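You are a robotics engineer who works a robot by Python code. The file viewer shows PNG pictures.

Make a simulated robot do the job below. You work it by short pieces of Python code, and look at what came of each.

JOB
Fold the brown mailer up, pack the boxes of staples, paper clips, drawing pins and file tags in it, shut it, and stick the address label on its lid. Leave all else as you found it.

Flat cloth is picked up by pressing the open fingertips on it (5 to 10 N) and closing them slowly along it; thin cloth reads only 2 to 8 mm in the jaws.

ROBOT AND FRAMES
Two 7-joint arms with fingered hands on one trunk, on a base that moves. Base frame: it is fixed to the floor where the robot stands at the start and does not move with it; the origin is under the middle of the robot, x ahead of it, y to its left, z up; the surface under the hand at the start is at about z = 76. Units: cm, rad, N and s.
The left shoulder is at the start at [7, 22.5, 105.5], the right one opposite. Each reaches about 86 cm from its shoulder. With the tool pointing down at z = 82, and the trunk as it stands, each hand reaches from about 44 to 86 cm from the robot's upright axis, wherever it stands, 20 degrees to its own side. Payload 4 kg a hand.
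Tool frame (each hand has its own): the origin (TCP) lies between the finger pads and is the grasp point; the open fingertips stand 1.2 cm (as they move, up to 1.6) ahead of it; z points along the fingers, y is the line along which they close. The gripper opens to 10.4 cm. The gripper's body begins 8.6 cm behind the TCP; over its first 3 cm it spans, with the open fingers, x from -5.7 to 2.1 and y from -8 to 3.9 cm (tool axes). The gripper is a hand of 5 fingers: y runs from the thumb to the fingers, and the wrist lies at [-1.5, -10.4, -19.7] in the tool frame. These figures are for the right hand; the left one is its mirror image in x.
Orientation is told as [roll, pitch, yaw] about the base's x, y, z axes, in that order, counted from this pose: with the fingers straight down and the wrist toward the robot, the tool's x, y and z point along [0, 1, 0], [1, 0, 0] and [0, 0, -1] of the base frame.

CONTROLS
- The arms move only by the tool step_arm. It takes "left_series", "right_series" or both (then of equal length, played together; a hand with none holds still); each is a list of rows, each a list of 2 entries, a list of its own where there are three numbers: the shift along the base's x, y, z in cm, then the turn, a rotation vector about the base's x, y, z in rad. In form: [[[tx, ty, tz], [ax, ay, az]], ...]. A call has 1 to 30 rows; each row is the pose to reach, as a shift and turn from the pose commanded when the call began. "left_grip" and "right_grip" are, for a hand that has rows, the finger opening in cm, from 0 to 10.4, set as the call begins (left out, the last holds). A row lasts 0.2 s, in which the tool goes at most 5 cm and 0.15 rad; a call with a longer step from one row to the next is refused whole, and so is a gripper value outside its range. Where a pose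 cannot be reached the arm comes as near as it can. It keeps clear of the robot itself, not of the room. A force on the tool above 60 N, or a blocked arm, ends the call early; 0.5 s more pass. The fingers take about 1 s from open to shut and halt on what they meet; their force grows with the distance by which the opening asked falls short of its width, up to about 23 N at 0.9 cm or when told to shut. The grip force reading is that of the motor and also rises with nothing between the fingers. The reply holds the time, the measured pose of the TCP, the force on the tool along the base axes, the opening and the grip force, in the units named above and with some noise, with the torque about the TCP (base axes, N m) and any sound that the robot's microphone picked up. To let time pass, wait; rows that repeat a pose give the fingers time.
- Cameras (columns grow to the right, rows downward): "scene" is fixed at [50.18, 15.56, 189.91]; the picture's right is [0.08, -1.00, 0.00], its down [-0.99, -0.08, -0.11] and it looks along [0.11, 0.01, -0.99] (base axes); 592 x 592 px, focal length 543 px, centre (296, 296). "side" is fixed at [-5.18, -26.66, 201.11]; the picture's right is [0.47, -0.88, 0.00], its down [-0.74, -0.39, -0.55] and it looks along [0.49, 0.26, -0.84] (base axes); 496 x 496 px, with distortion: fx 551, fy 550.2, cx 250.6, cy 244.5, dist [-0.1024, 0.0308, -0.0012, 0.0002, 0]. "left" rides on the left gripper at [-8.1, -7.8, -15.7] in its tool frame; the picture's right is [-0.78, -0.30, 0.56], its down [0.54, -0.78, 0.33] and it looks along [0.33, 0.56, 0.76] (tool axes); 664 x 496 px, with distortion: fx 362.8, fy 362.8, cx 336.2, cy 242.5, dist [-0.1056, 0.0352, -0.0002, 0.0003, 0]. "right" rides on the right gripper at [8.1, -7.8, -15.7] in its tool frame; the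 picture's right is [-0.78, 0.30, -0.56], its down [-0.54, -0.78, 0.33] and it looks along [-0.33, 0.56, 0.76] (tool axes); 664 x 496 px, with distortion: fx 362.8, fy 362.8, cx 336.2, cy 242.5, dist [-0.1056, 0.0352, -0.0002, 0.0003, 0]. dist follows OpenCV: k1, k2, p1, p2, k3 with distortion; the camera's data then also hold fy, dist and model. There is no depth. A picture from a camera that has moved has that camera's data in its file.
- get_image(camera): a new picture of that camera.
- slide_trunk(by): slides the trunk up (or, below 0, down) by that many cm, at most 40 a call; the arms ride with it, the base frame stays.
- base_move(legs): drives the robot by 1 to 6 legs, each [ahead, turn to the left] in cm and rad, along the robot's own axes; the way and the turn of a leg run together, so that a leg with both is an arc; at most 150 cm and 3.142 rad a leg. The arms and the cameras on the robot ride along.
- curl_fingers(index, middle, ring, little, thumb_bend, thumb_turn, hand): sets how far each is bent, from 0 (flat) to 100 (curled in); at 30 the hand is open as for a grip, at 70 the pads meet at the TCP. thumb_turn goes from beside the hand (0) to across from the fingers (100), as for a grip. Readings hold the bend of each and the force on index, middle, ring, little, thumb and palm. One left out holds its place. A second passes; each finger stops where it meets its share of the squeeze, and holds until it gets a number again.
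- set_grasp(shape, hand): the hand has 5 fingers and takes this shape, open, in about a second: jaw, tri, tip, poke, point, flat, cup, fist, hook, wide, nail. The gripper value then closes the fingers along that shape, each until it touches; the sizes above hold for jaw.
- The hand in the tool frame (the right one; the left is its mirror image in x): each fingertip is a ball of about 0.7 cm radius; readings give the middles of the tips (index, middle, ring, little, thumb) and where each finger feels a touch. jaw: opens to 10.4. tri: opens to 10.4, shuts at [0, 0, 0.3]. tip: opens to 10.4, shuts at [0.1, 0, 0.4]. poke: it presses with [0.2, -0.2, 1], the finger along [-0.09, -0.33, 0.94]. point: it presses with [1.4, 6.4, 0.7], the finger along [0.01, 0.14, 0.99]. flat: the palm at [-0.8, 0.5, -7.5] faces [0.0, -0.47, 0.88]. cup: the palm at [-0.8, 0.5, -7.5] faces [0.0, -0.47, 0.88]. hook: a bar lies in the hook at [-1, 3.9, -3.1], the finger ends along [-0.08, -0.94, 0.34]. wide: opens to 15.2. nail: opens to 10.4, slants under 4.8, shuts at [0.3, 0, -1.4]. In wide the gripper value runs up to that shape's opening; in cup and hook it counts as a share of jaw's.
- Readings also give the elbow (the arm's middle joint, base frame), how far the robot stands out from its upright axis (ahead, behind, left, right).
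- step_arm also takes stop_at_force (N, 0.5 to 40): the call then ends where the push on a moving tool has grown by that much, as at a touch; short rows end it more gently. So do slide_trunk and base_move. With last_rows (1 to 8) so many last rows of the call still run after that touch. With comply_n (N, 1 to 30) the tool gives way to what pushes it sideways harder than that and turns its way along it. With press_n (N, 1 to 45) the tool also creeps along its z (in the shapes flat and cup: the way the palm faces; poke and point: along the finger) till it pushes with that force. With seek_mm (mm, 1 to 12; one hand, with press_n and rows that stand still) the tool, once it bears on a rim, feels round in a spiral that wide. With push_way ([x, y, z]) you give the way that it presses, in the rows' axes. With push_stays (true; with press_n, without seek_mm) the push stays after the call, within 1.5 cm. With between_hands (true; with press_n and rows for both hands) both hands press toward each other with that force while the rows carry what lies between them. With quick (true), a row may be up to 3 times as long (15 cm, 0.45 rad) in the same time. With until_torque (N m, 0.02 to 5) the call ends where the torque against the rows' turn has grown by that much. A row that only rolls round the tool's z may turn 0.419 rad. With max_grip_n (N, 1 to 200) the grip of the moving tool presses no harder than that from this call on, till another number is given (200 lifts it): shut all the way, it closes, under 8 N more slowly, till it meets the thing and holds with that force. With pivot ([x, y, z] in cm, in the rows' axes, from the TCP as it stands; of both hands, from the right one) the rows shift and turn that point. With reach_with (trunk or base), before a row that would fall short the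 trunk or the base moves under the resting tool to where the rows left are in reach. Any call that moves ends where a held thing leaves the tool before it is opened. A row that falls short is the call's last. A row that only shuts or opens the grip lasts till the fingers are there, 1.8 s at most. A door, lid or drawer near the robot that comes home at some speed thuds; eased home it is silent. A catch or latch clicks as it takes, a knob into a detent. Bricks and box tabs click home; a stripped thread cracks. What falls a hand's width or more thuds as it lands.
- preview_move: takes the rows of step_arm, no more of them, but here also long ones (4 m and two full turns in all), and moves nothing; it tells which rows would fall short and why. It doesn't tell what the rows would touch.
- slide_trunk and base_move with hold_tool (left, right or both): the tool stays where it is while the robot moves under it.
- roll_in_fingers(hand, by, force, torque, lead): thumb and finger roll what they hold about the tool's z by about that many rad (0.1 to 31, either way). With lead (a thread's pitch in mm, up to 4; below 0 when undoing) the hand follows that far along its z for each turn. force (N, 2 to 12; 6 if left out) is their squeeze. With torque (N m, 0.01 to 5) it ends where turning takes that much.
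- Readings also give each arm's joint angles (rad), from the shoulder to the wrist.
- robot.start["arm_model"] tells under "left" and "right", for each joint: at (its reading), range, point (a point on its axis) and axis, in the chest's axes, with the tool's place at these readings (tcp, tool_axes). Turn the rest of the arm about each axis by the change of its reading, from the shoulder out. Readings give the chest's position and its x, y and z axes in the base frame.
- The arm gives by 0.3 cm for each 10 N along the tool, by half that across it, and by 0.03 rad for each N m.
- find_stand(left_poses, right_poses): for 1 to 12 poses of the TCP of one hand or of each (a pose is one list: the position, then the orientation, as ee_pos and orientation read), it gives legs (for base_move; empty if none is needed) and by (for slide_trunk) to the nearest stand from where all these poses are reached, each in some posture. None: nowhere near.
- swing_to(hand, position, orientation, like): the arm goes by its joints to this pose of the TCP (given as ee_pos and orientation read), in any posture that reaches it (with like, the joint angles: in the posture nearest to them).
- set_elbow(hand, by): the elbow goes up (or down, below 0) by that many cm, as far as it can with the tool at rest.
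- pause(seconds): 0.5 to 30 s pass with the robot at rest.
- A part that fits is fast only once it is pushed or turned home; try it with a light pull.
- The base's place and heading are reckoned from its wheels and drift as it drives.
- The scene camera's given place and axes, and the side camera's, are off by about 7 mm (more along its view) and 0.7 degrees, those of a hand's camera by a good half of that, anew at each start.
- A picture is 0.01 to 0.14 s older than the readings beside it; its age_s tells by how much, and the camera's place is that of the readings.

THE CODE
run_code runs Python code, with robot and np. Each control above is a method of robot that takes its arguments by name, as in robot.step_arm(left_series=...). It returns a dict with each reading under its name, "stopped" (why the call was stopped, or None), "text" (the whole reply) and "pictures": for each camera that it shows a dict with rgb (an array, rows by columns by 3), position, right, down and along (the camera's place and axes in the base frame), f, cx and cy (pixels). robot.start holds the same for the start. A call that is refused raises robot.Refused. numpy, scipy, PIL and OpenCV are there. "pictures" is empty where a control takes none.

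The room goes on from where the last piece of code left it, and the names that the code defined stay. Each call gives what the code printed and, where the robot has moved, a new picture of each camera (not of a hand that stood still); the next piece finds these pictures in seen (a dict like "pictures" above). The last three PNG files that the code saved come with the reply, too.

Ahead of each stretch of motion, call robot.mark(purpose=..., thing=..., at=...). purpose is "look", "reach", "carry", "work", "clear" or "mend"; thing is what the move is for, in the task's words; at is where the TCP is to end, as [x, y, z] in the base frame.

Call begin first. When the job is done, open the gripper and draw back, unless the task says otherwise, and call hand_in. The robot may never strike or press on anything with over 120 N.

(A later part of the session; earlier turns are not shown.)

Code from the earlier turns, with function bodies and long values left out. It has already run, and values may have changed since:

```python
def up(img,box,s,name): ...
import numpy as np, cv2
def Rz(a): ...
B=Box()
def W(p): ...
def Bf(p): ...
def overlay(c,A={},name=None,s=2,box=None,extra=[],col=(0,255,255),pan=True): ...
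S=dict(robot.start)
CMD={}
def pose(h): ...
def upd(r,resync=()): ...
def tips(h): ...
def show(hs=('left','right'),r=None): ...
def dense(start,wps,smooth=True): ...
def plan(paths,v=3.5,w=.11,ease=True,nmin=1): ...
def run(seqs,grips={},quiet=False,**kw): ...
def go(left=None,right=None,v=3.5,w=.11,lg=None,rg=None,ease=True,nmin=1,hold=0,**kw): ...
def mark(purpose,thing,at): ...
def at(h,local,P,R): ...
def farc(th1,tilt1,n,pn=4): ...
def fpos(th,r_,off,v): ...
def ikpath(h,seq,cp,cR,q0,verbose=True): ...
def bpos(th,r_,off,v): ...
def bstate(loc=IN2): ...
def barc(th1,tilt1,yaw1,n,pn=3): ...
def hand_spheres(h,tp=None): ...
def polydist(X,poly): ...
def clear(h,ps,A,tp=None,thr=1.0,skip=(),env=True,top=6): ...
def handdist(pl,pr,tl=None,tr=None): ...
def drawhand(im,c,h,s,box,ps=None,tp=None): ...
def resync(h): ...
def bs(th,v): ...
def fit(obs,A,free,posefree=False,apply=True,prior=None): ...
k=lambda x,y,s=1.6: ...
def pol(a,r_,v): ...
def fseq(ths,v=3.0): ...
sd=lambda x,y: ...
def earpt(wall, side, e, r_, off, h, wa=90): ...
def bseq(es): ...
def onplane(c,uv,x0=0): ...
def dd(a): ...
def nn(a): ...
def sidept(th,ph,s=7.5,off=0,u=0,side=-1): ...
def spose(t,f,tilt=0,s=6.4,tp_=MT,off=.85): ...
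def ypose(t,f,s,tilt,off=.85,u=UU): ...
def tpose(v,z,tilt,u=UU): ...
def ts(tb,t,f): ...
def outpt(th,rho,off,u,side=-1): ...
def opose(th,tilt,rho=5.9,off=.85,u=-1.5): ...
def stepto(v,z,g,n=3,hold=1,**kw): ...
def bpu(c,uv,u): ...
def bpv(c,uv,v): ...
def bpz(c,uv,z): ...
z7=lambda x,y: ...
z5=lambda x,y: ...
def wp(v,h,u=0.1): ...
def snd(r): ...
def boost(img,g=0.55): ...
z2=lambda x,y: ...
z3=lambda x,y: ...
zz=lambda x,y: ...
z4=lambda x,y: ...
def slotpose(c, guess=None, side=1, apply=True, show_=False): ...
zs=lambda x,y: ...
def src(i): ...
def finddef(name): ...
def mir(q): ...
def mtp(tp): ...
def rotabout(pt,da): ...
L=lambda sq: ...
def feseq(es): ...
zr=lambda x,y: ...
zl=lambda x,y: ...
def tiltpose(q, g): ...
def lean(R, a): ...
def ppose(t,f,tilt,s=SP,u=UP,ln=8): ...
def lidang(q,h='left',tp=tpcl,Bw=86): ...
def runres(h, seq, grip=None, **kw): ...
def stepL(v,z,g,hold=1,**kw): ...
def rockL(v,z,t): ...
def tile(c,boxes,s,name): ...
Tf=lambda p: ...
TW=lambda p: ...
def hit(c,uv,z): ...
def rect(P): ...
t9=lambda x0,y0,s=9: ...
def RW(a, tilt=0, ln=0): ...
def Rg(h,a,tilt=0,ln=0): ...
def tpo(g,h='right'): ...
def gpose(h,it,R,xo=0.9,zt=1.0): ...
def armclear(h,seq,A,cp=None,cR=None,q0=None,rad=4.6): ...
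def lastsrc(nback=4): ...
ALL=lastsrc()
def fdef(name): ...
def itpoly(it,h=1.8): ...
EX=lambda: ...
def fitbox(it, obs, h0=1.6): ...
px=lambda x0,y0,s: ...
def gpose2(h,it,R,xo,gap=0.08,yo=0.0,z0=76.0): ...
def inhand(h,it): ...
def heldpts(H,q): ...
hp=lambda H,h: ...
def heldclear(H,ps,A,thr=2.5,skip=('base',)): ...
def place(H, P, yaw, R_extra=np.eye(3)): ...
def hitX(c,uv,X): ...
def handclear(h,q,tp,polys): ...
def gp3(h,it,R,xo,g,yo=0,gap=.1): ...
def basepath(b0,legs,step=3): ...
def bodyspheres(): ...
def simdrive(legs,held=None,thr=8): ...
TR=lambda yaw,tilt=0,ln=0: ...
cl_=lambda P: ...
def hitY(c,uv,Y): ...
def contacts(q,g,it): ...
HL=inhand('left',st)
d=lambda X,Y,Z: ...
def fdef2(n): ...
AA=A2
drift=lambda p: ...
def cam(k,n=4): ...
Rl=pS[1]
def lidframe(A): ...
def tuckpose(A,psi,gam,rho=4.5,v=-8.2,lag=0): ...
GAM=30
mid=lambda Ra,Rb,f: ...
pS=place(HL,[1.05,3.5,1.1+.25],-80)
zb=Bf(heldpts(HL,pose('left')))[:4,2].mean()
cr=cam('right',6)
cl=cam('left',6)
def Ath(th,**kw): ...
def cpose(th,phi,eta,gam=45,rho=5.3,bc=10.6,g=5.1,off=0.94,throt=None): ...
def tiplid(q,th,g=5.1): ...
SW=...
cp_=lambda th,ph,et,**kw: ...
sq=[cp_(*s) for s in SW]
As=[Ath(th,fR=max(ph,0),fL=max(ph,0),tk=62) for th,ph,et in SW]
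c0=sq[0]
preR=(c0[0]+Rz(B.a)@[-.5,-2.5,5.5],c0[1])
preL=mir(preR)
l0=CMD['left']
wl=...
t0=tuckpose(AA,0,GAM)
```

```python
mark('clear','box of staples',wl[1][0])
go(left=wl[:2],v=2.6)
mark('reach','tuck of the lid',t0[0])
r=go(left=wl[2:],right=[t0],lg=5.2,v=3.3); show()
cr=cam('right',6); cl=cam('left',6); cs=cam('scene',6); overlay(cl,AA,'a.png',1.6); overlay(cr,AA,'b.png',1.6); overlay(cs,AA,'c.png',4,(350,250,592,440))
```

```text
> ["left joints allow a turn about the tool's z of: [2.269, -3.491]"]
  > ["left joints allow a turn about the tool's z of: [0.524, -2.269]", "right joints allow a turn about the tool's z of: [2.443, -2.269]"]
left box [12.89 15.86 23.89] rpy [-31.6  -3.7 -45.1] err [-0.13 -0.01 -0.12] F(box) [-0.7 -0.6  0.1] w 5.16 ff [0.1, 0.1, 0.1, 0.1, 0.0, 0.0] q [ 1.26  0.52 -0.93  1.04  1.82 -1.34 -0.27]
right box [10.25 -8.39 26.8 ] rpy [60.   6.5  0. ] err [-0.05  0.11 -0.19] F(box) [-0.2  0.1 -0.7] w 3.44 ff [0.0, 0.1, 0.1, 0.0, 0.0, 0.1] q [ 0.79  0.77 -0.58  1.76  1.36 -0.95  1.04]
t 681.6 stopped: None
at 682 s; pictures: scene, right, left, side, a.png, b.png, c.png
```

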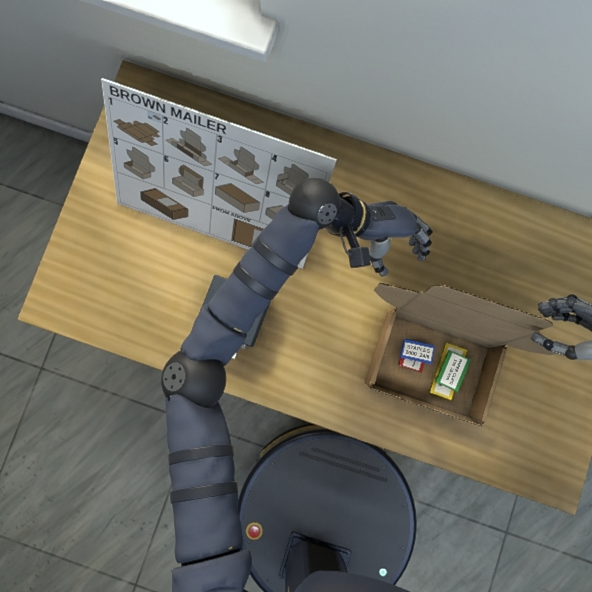

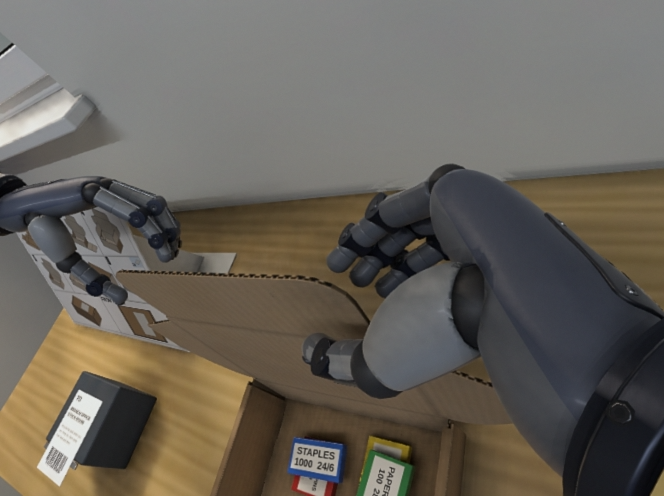

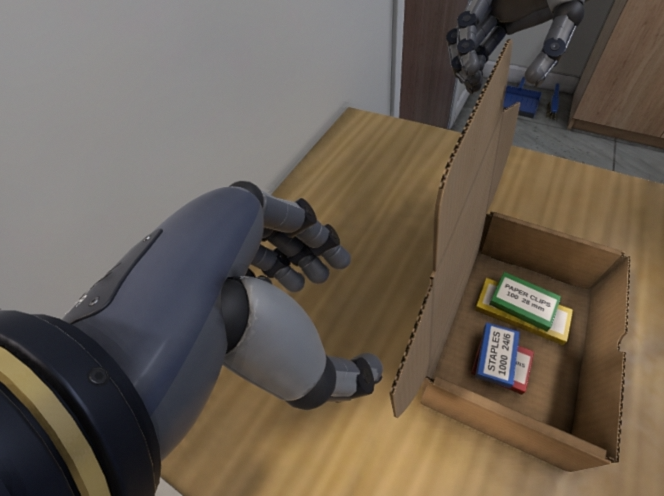

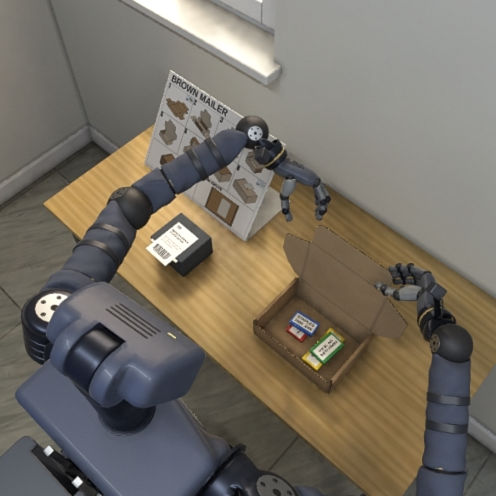

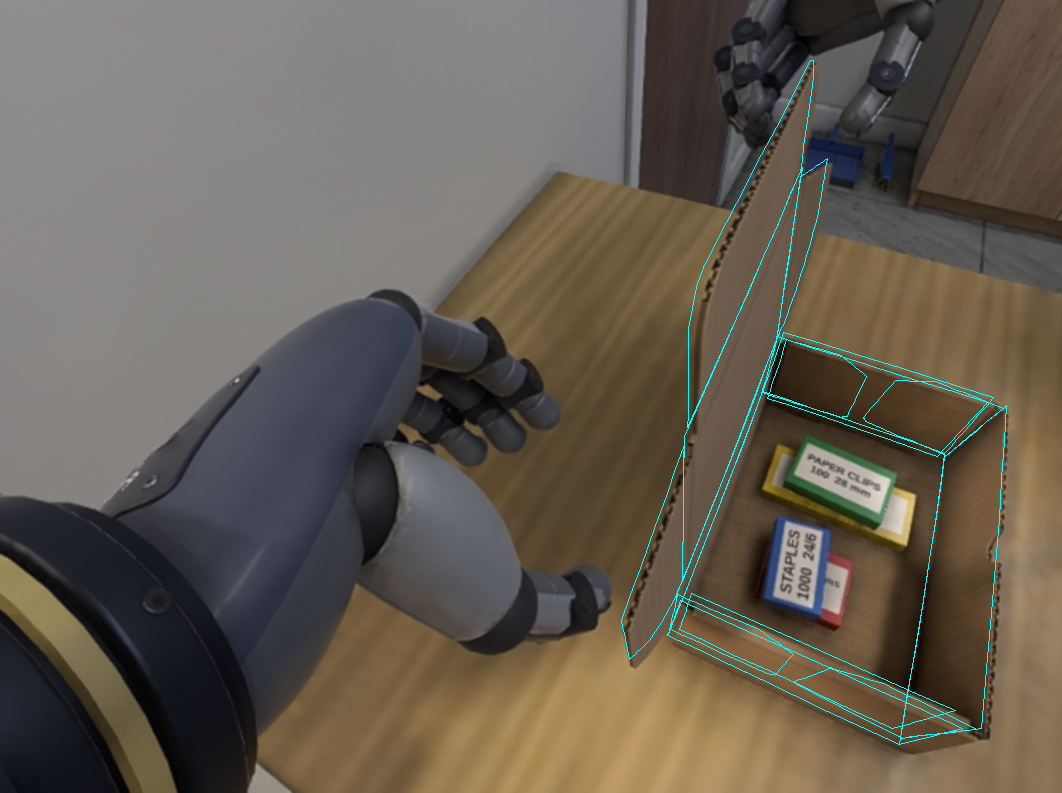

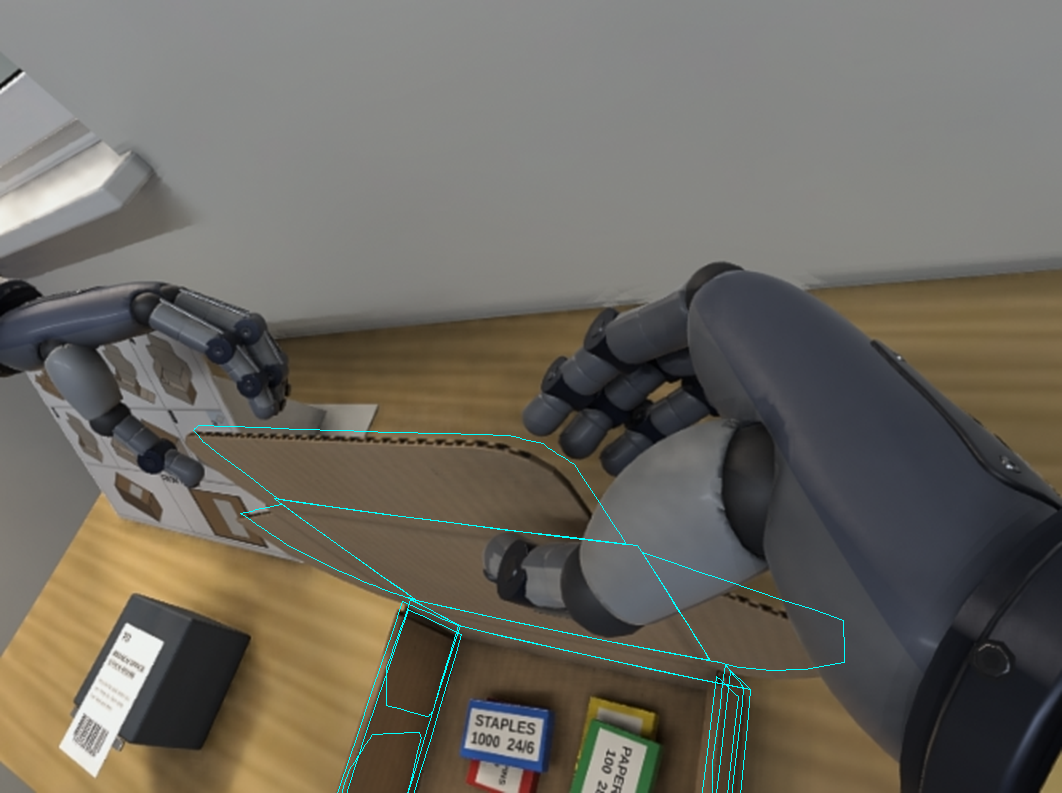

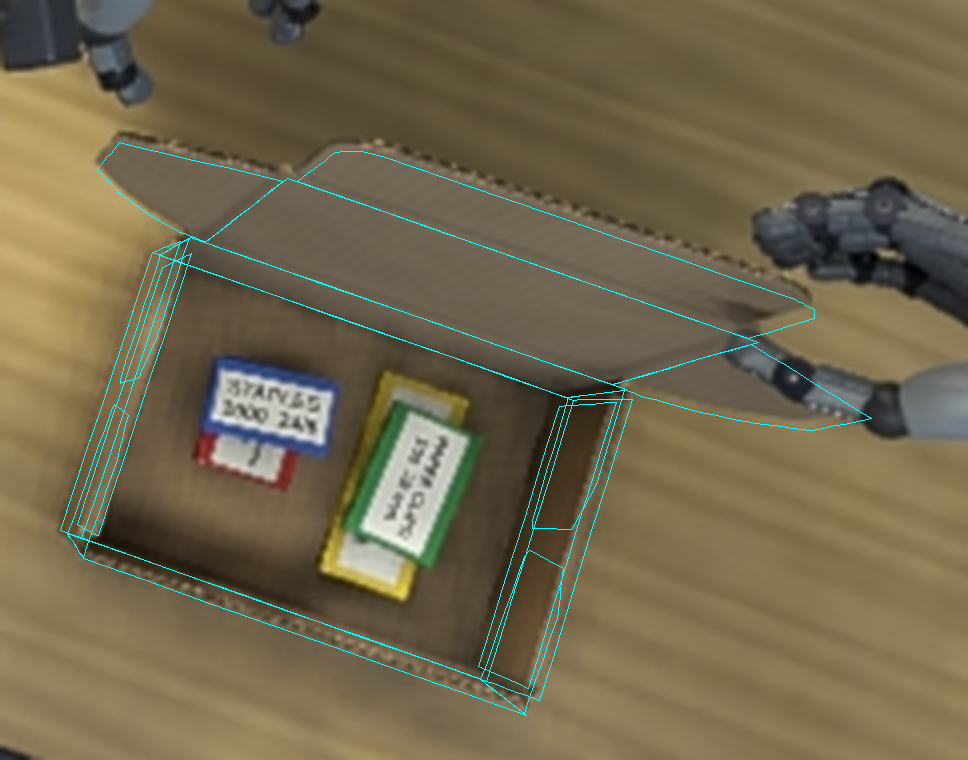

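```python
up(boost(cl['rgb'],.7),(380,190,650,485),3.6,'a.png'); up(boost(cl['rgb'],.7),(410,0,610,200),5,'b.png'); up(boost(cr['rgb'],.7),(100,250,520,496),2.7,'c.png')
```

```text
at 682 s; pictures: a.png, b.png, c.png
```

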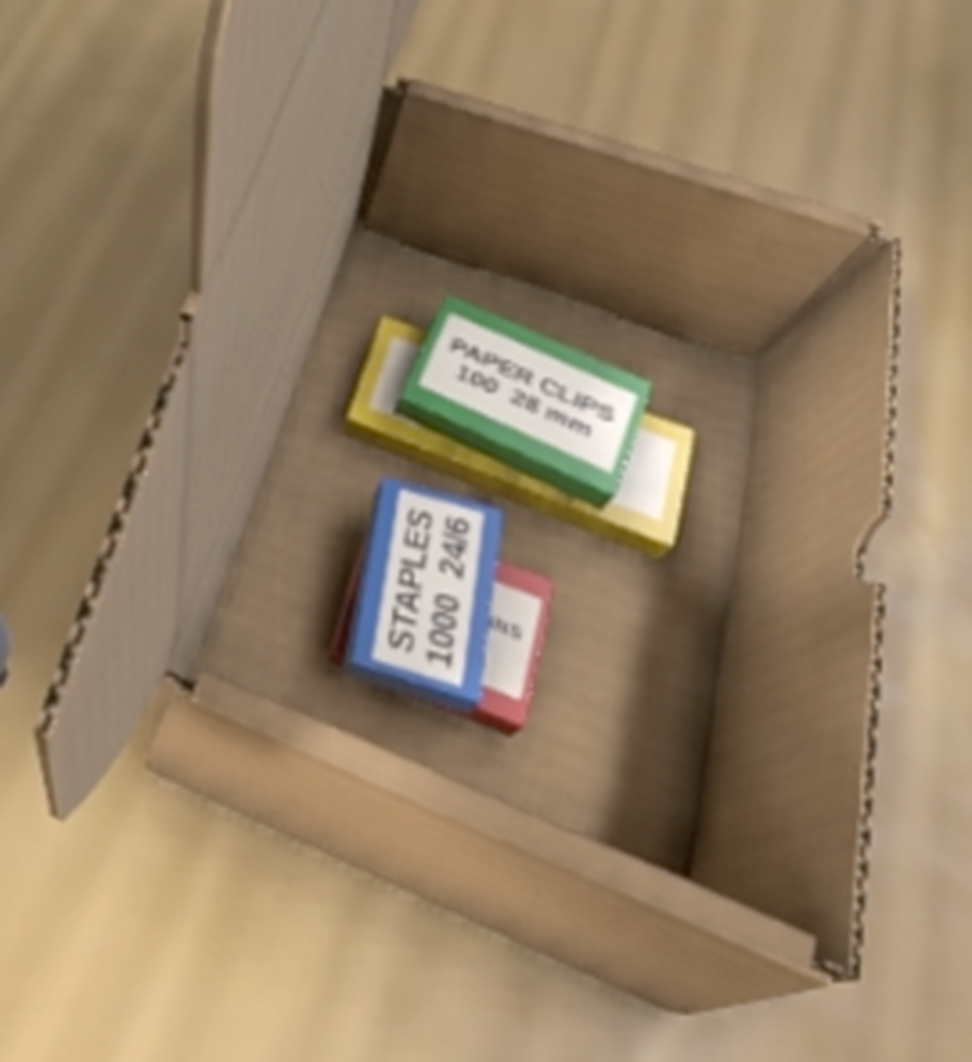

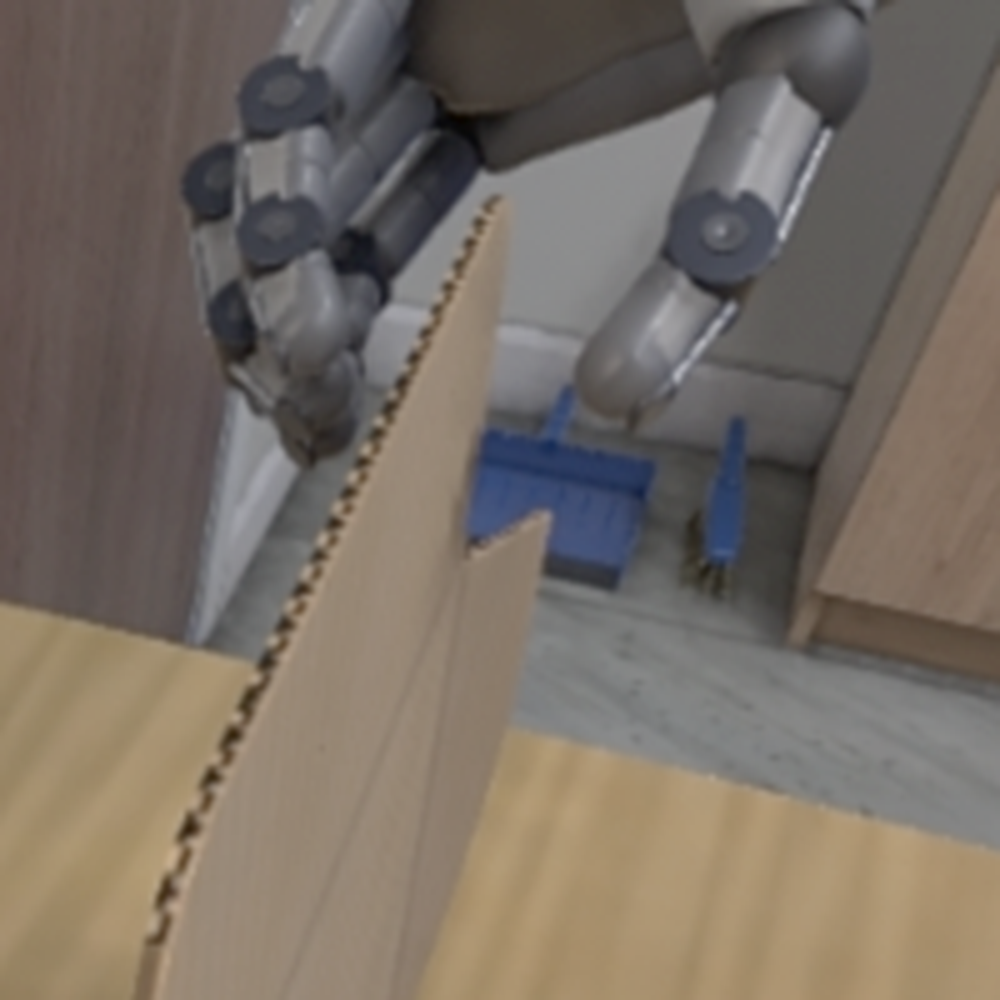

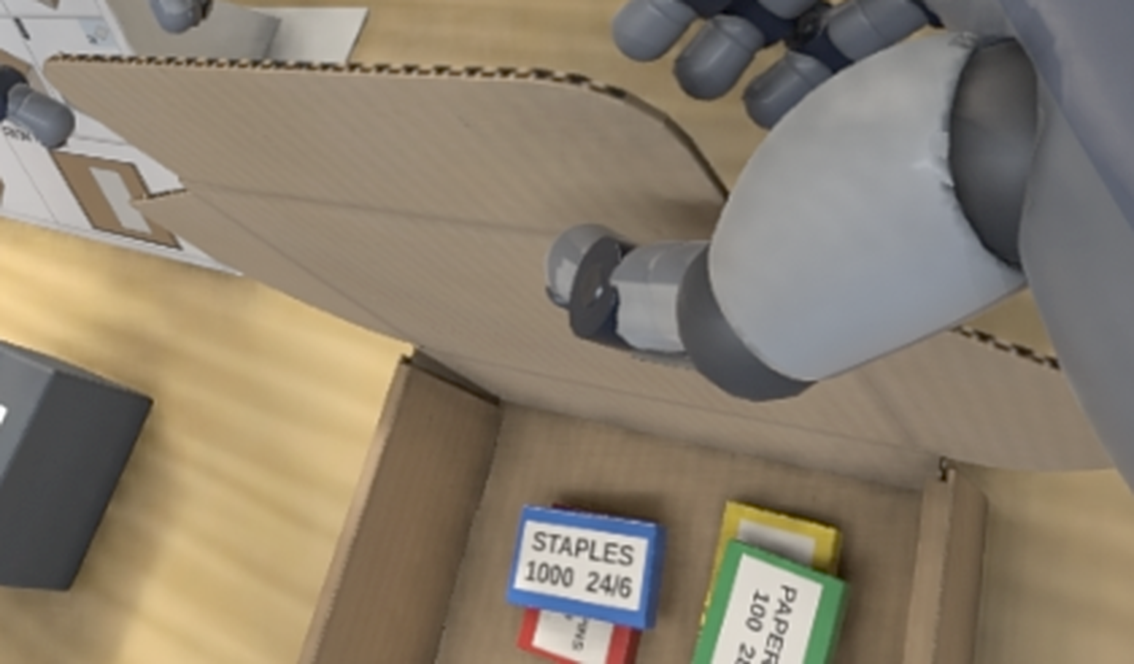

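```python
a=px(380,190,3.6); b=px(410,0,5); c=px(100,250,2.7)
obs=[(cl,a(897,240),'F',3),(cl,a(855,980),'F',2),(cl,a(686,1014),'L',0),(cl,a(148,768),'L',1),(cl,a(166,704),'L',2),(cl,a(828,983),'L',3),(cl,a(186,305),'lid',2),(cl,a(41,732),'fL',5),(cl,a(61,818),'fL',4),(cl,b(548,512),'fR',5),
     (cl,b(420,345),'tk',(3,4)),(cl,b(190,830),'tk',(3,4)),(cr,c(186,188),'lid',2),(cr,c(135,200),'fL',5),(cr,c(988,505),'R',1),(cr,c(200,62),'tk',(3,4)),(cr,c(520,73),'tk',(3,4)),(cr,c(1010,345),'fR',(5,6))]
AA=fit(obs,AA,['lid','fL','fR','F','B','tk'],posefree=True)
overlay(cl,AA,'a.png',1.6); overlay(cr,AA,'b.png',1.6)
o,eb,ea=lidframe(AA); X=Bf(tips('right'))-o; print(np.round(np.c_[X@ea,X@eb-14.75,X[:,1]],2), 180-AA['B']-AA['lid'])
```

```text
{'lid': -10.7, 'fL': -2.9, 'fR': 3.8, 'F': 86.5, 'B': 91.2, 'tk': 1.4} pose [-0.66  0.3   0.08] res(mm) [ 2.3 -0.7 -0.4 -1.1 -1.9  0.1  1.  -0.9  4.5 -3.5  0.2 -0.1  0.6  3.2
 -1.4  0.8  0.4  1.2 -0.  -0.7  0.8 -0.6 -0.7 -2.7 -0.9 -1.2 -0.4 -0.2
 -0.3  0.1  0.2]
[[ -2.6    5.    -7.98]
 [ -2.78   3.65  -8.93]
 [ -2.91   2.42 -10.09]
 [ -3.14   1.55 -11.84]
 [  2.42   4.29  -8.47]] 99.49253326451932
at 682 s; pictures: a.png, b.png
```

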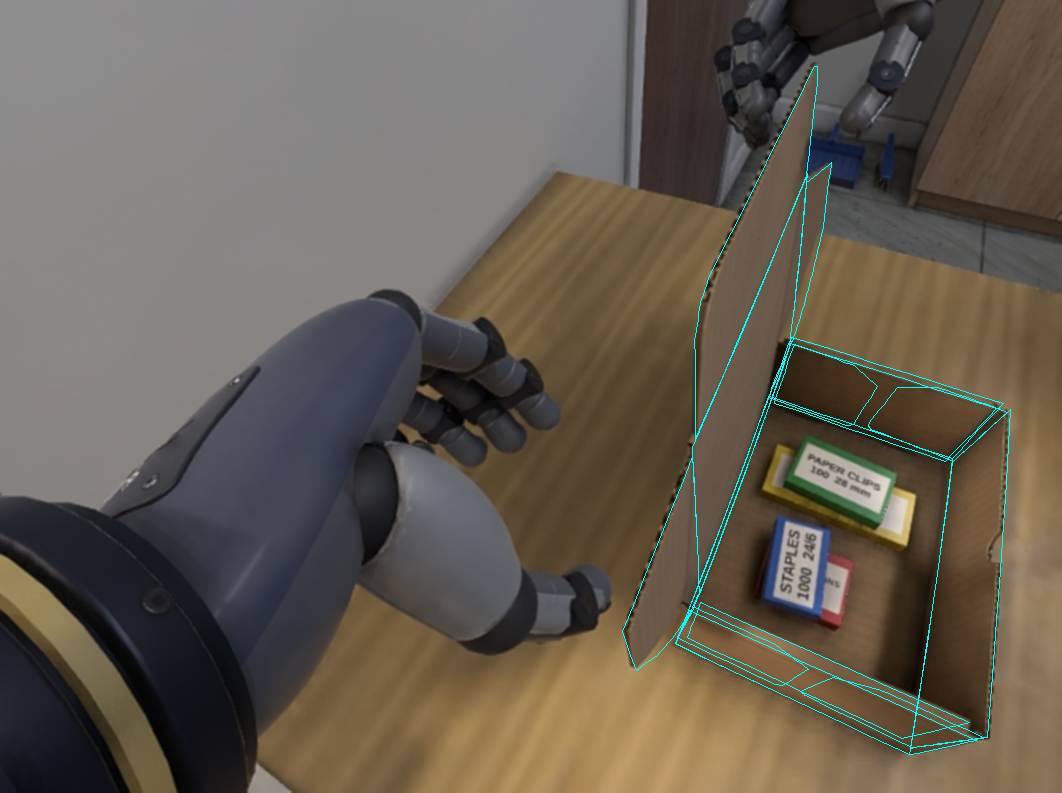

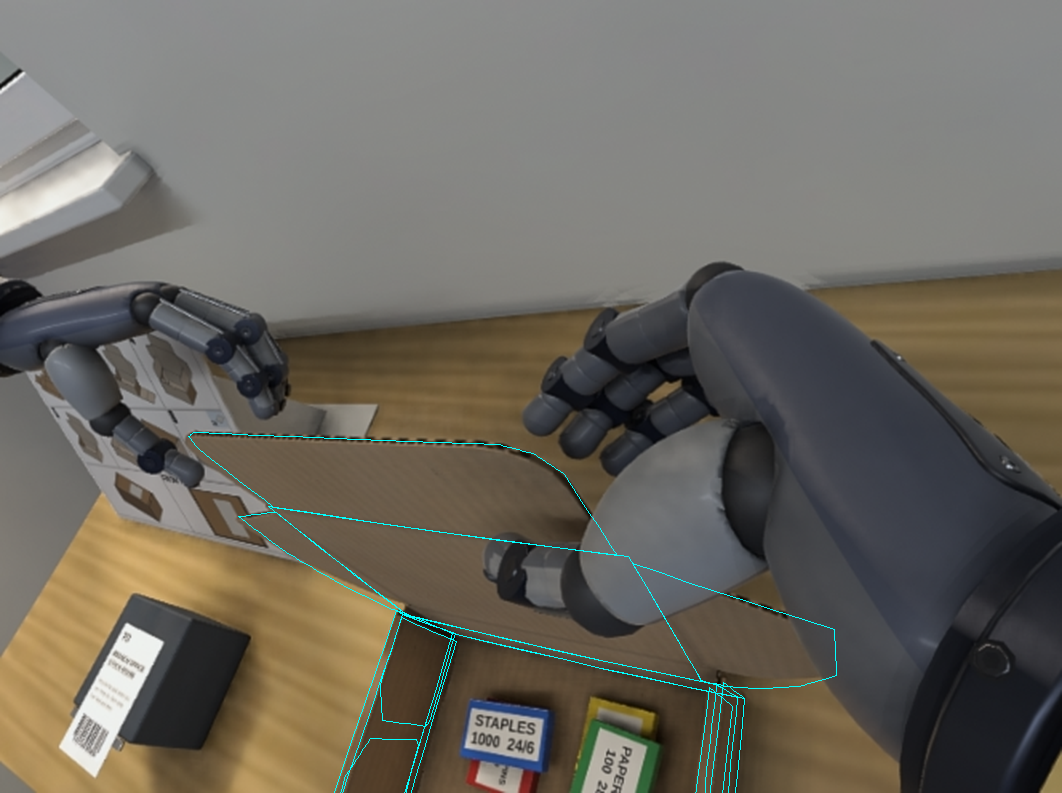

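```python
obs2=obs+[(cl,a(167,676),'B',2),(cl,a(388,90),'B',3),(cr,c(410,345),'B',2),(cr,c(600,383),'lid',(0,1)),(cr,c(850,440),'lid',(0,1)),(cl,a(760,352),'Ri',3),(cl,a(365,228),'Ri',2),(cr,c(500,403),'Li',2)]
obs2=[o_ for o_ in obs2 if not(o_[2]=='L' and o_[3] in(1,2))]
AA=fit(obs2,AA,['lid','fL','fR','F','B','tk'],posefree=True)
o,eb,ea=lidframe(AA); X=Bf(tips('right'))-o; print(np.round(np.c_[X@ea,X@eb-14.75,X[:,1]],2), 180-AA['B']-AA['lid'],o)
overlay(cl,AA,'a.png',1.6)
```

```text
{'lid': -2.6, 'fL': -0.4, 'fR': 6.0, 'F': 86.5, 'B': 85.7, 'tk': -0.4} pose [0.01 0.   0.12] res(mm) [ 1.9 -0.9 -0.3 -1.2 -1.7  0.   0.3 -0.2  0.2  2.8 -0.3  1.3 -0.6  0.8
  0.2 -1.   0.9 -0.3 -1.2 -3.4 -2.4 -0.5 -0.5 -0.6 -0.3 -0.1 -0.2  0.4
 -2.2  1.2 -4.1  0.3 -0.5  1.1 -0.8 -0.7  0.7  3.1 -2.  -0.2  2.5]
[[ -2.76   4.78  -8.  ]
 [ -2.87   3.43  -8.96]
 [ -2.94   2.19 -10.12]
 [ -3.13   1.31 -11.87]
 [  2.29   4.31  -8.49]] 96.82967571287338 [8.27191733 0.         7.67873105]
at 682 s; pictures: a.png
```

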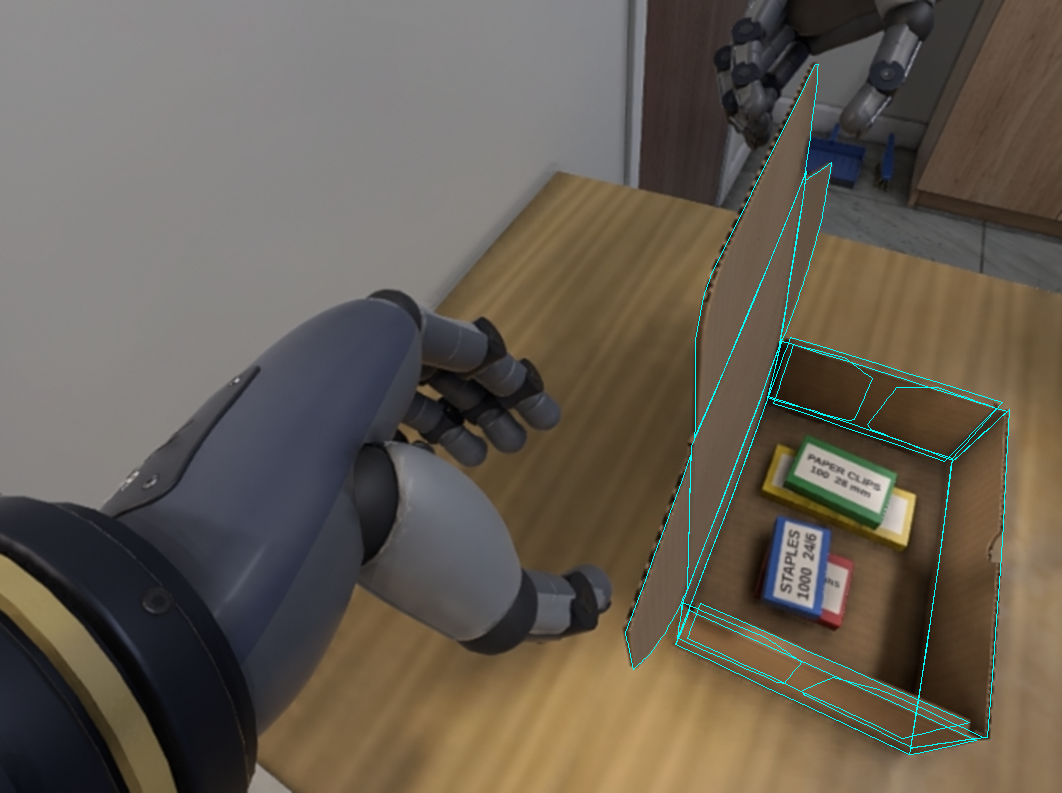

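```python
TH0=180-AA['B']-AA['lid']
t0=tuckpose(AA,0,GAM,rho=4.45,v=-7.9)
mark('work','tuck of the lid: crease it',tuckpose(AA,120,GAM,rho=4.45,v=-7.9,lag=8)[0])
s=plan({'right':[t0]},.3,.05); s['right']+=[t0]*3
r=runres('right',s['right'],0.0,max_grip_n=14); show(('right',)); print(S['right_fingertips'],S['right_touch'])
assert S['right_finger forces'][4]>4
sq=[tuckpose(AA,p,GAM,rho=4.45,v=-7.9,lag=8*p/120) for p in(3,9,16,23,30,37,44,50,54,55)]
r=runres('right',sq); show(('right',)); print(S['right_wrist_torque'])
cl=cam('left',6); overlay(cl,dict(AA,tk=55),'a.png',2.4,(330,0,664,400))
```

```text
> ['left_mean force: [0.0, 0.04, 0.11]', 'right_mean force: [-0.09, -0.45, 0.19]', 'right_touch: [[0.77, -0.1, 0.43], [-1.14, -0.18, 0.37], [-2.77, -0.14, 0.07], -, [-0.04, -0.41, 0.41]]', "right joints allow a turn about the tool's z of: [2.618, -2.443]"]
right box [10.55 -8.04 26.84] rpy [59.9  6.5 -0.2] err [-0.03  0.17 -0.08] F(box) [-0.1 -0.1  0.3] w 0.0 ff [10.1, 1.4, 4.3, 0.0, 15.4, 0.0] q [ 0.79  0.76 -0.58  1.78  1.33 -0.95  1.07]
t 683.9 stopped: None
[[0.77, 0.35, 0.42], [-1.06, 0.47, 0.27], [-2.8, 0.46, 0.13], [-4.34, 0.21, -1.23], [-0.01, -0.9, 0.36]] [[0.77, -0.1, 0.43], [-1.14, -0.18, 0.37], [-2.77, -0.14, 0.07], None, [-0.04, -0.41, 0.41]]
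  > ['right_touch: [[1.11, 0.73, -1.26], [-0.81, -0.17, 0.07], -, -, [0.35, -0.08, 0.27]]', "right joints allow a turn about the tool's z of: [2.793, -5.236]"]
right box [ 6.2  -8.07 26.  ] rpy [ 60.2 -44.7  -0.3] err [-0.39  0.13  0.58] F(box) [-1.2 -0.9  8.7] w 0.0 ff [19.1, 0.5, 0.1, 0.0, 17.9, 0.0] q [ 0.53  0.98 -0.79  1.98  1.28  0.1   0.44]
t 686.5 stopped: None
[0.03, 0.24, 0.07]
at 686 s; pictures: scene, right, side, a.png
```

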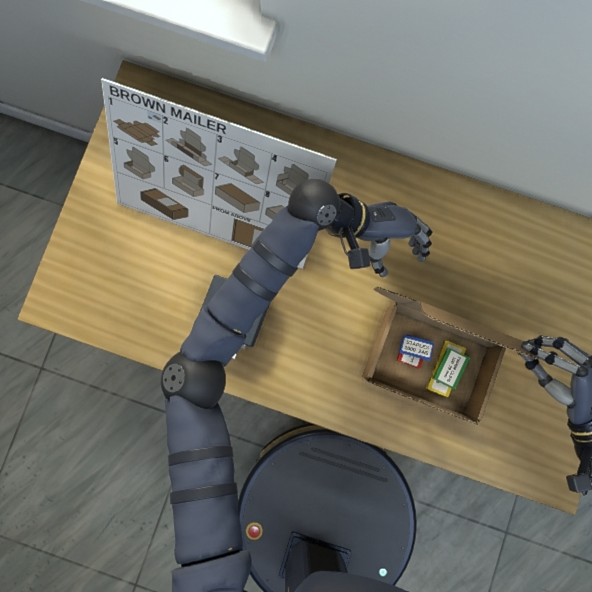

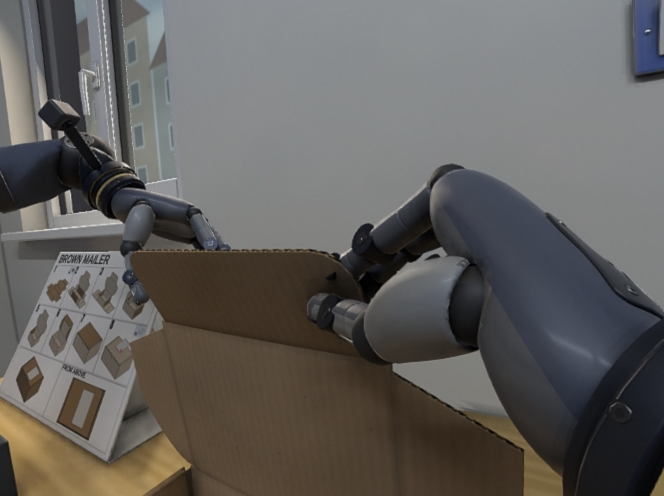

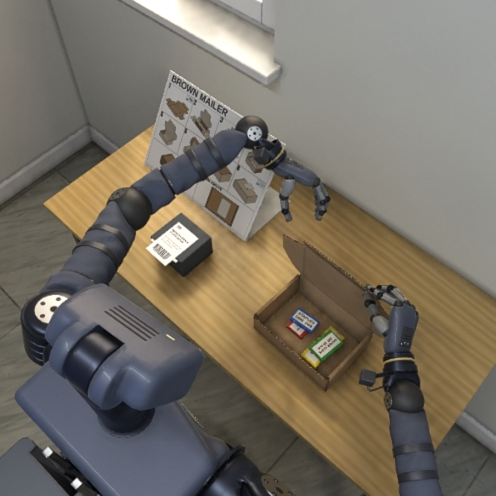

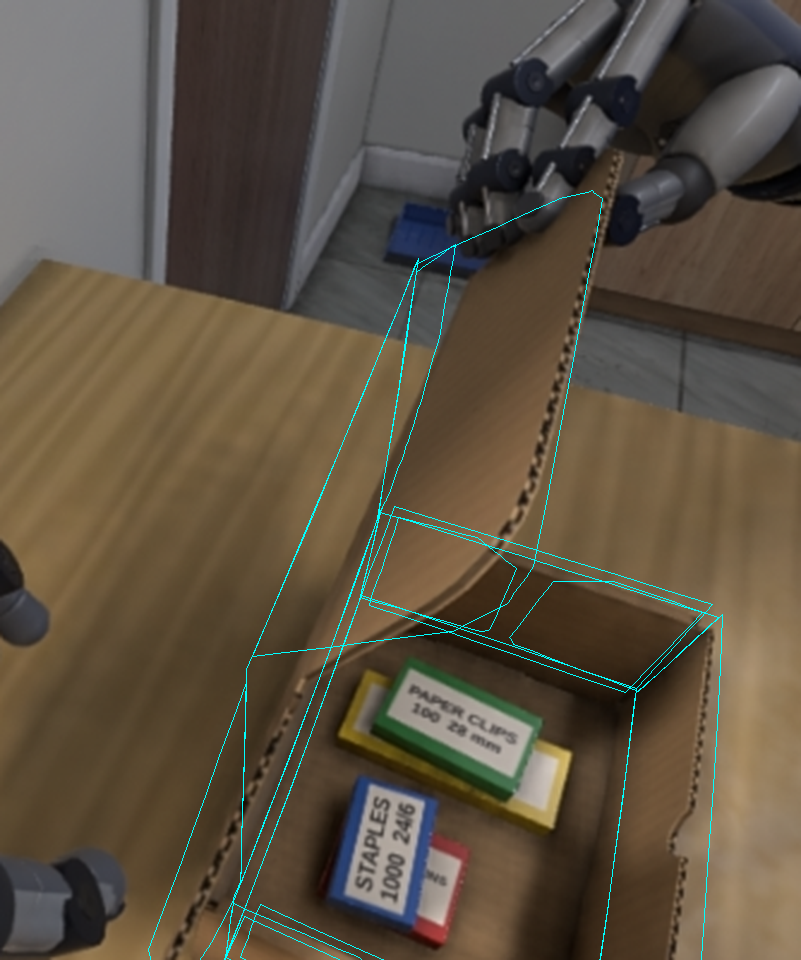

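```python
r=upd(robot.pause(seconds=0.5)); show(('right',)); print(S['right_mean force'],S['right_wrist_torque'],S['left_wrist_torque'],S['right_touch'],S['right_fingertips'])
cl=cam('left',8); cr=cam('right',8)
up(boost(cl['rgb'],.7),(380,150,650,496),3.2,'a.png'); up(boost(cl['rgb'],.7),(470,0,664,200),5,'b.png'); up(boost(cr['rgb'],.65),(110,220,540,496),2.7,'c.png')
```

```text
right box [ 6.27 -7.88 26.17] rpy [ 60.3 -44.9  -0.3] err [-0.32  0.32  0.75] F(box) [-2.1  1.7 10.3] w 0.0 ff [13.9, 1.9, 0.7, 0.1, 14.1, 0.0] q [ 0.53  0.98 -0.79  1.98  1.28  0.1   0.44]
t 687.0 stopped: None
[-1.78, 0.05, 9.05] [-0.01, 0.11, 0.07] [-0.03, -0.01, -0.01] [[0.47, 0.35, 0.35], [-0.9, -0.1, 0.17], [-2.61, -0.68, -0.06], None, [0.12, 0.03, 0.32]] [[0.28, 0.83, 0.63], [-1.06, 0.54, 0.33], [-2.76, -0.09, -0.05], [-4.34, 0.21, -1.23], [0.23, -0.5, 0.21]]
at 687 s; pictures: scene, side, a.png, b.png, c.png
```

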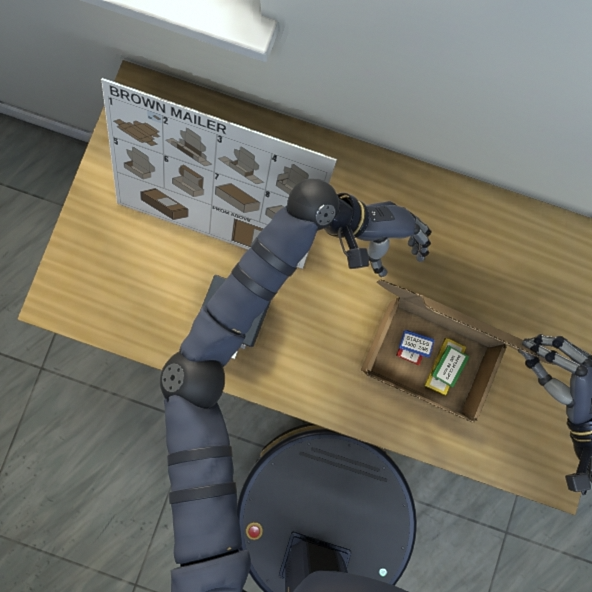

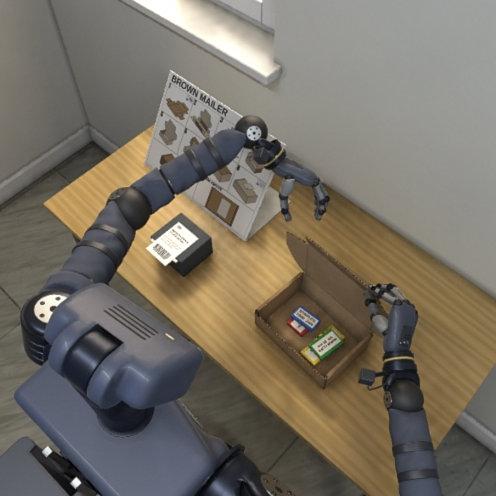

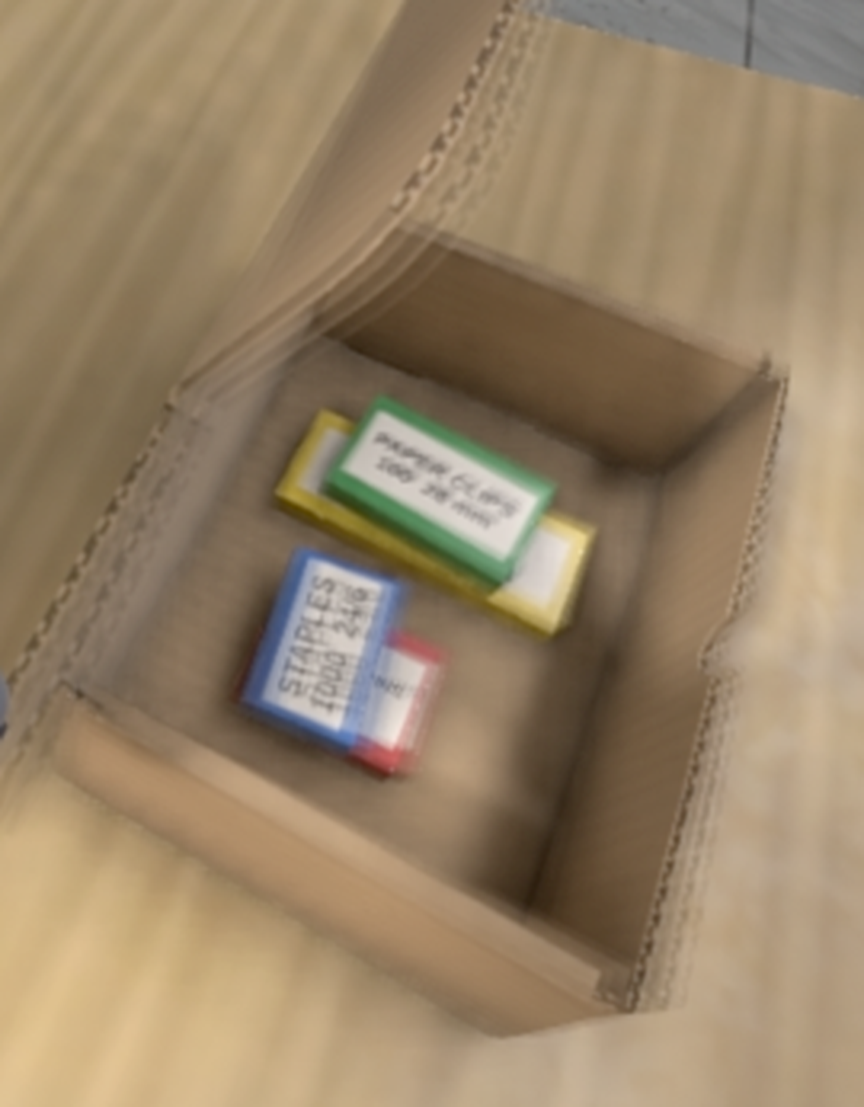

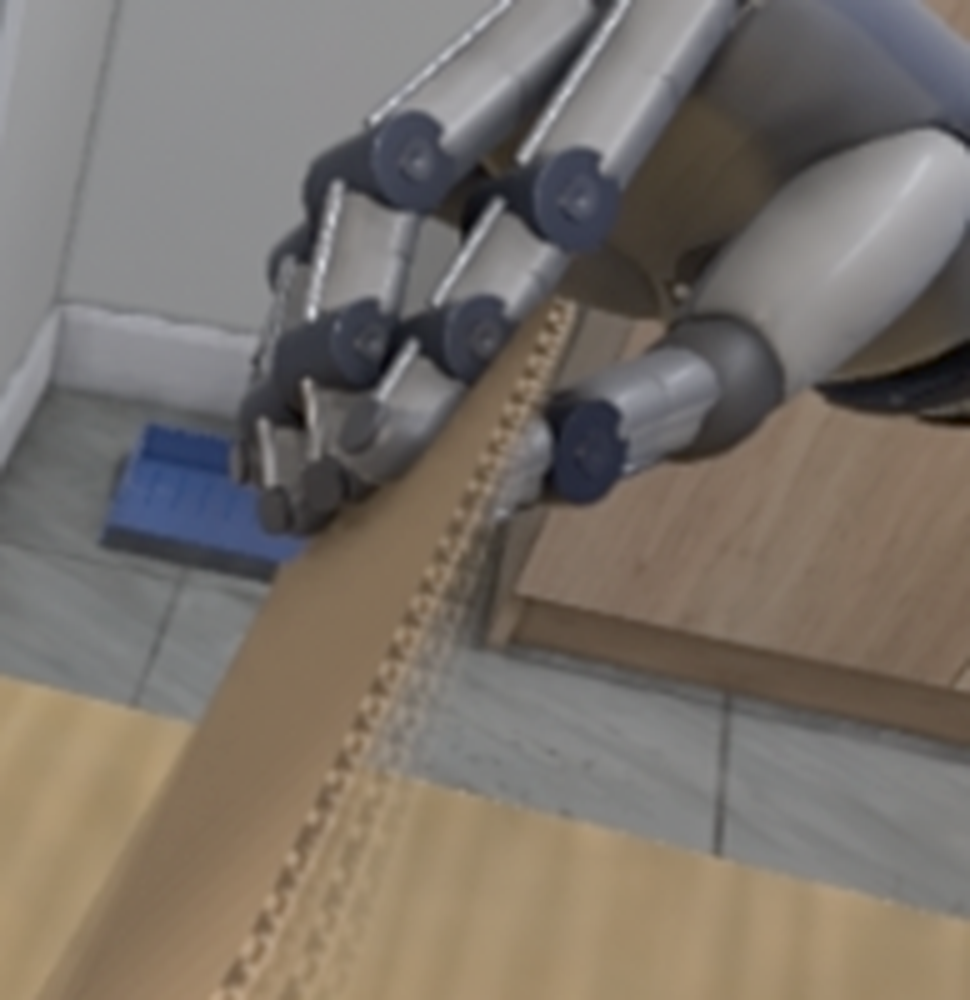

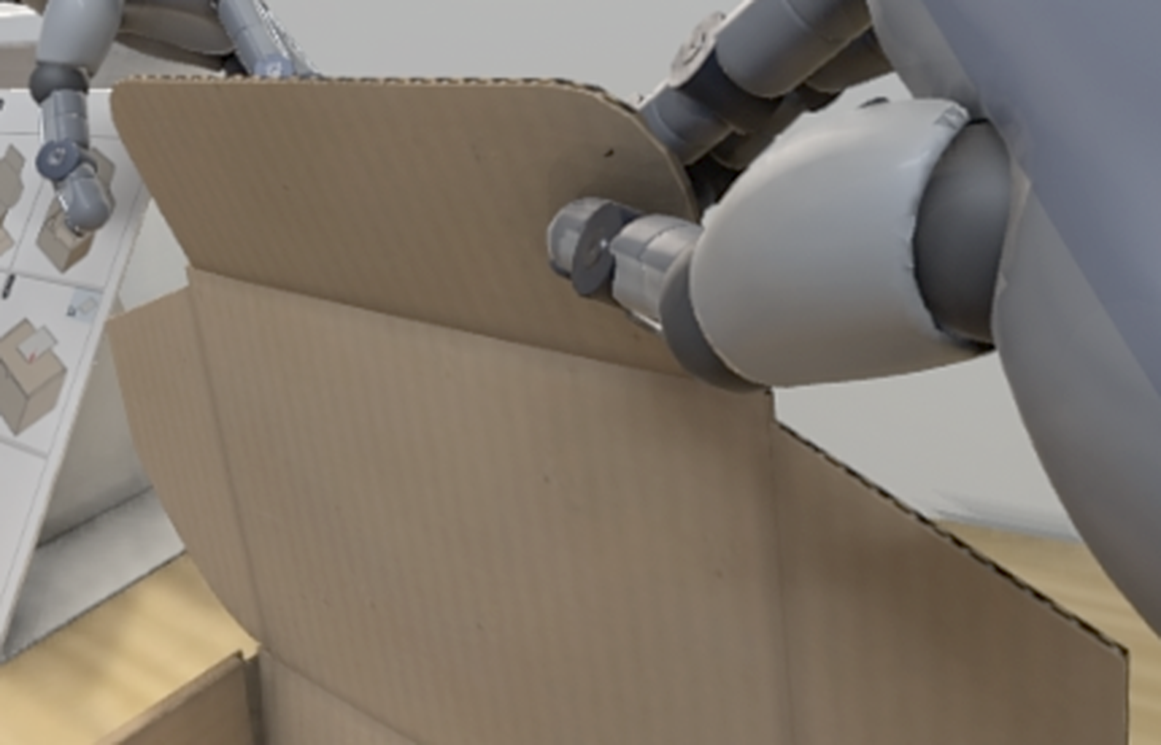

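```python
cl=cam('left',6); cr=cam('right',6); cs=cam('scene',6); cd=cam('side',6)
up(boost(cl['rgb'],.7),(360,0,650,496),2.4,'a.png'); up(boost(cs['rgb'],.8),(350,260,592,440),4.5,'b.png'); up(boost(cr['rgb'],.65),(110,220,540,496),2.7,'c.png')
```

```text
at 687 s; pictures: a.png, b.png, c.png
```

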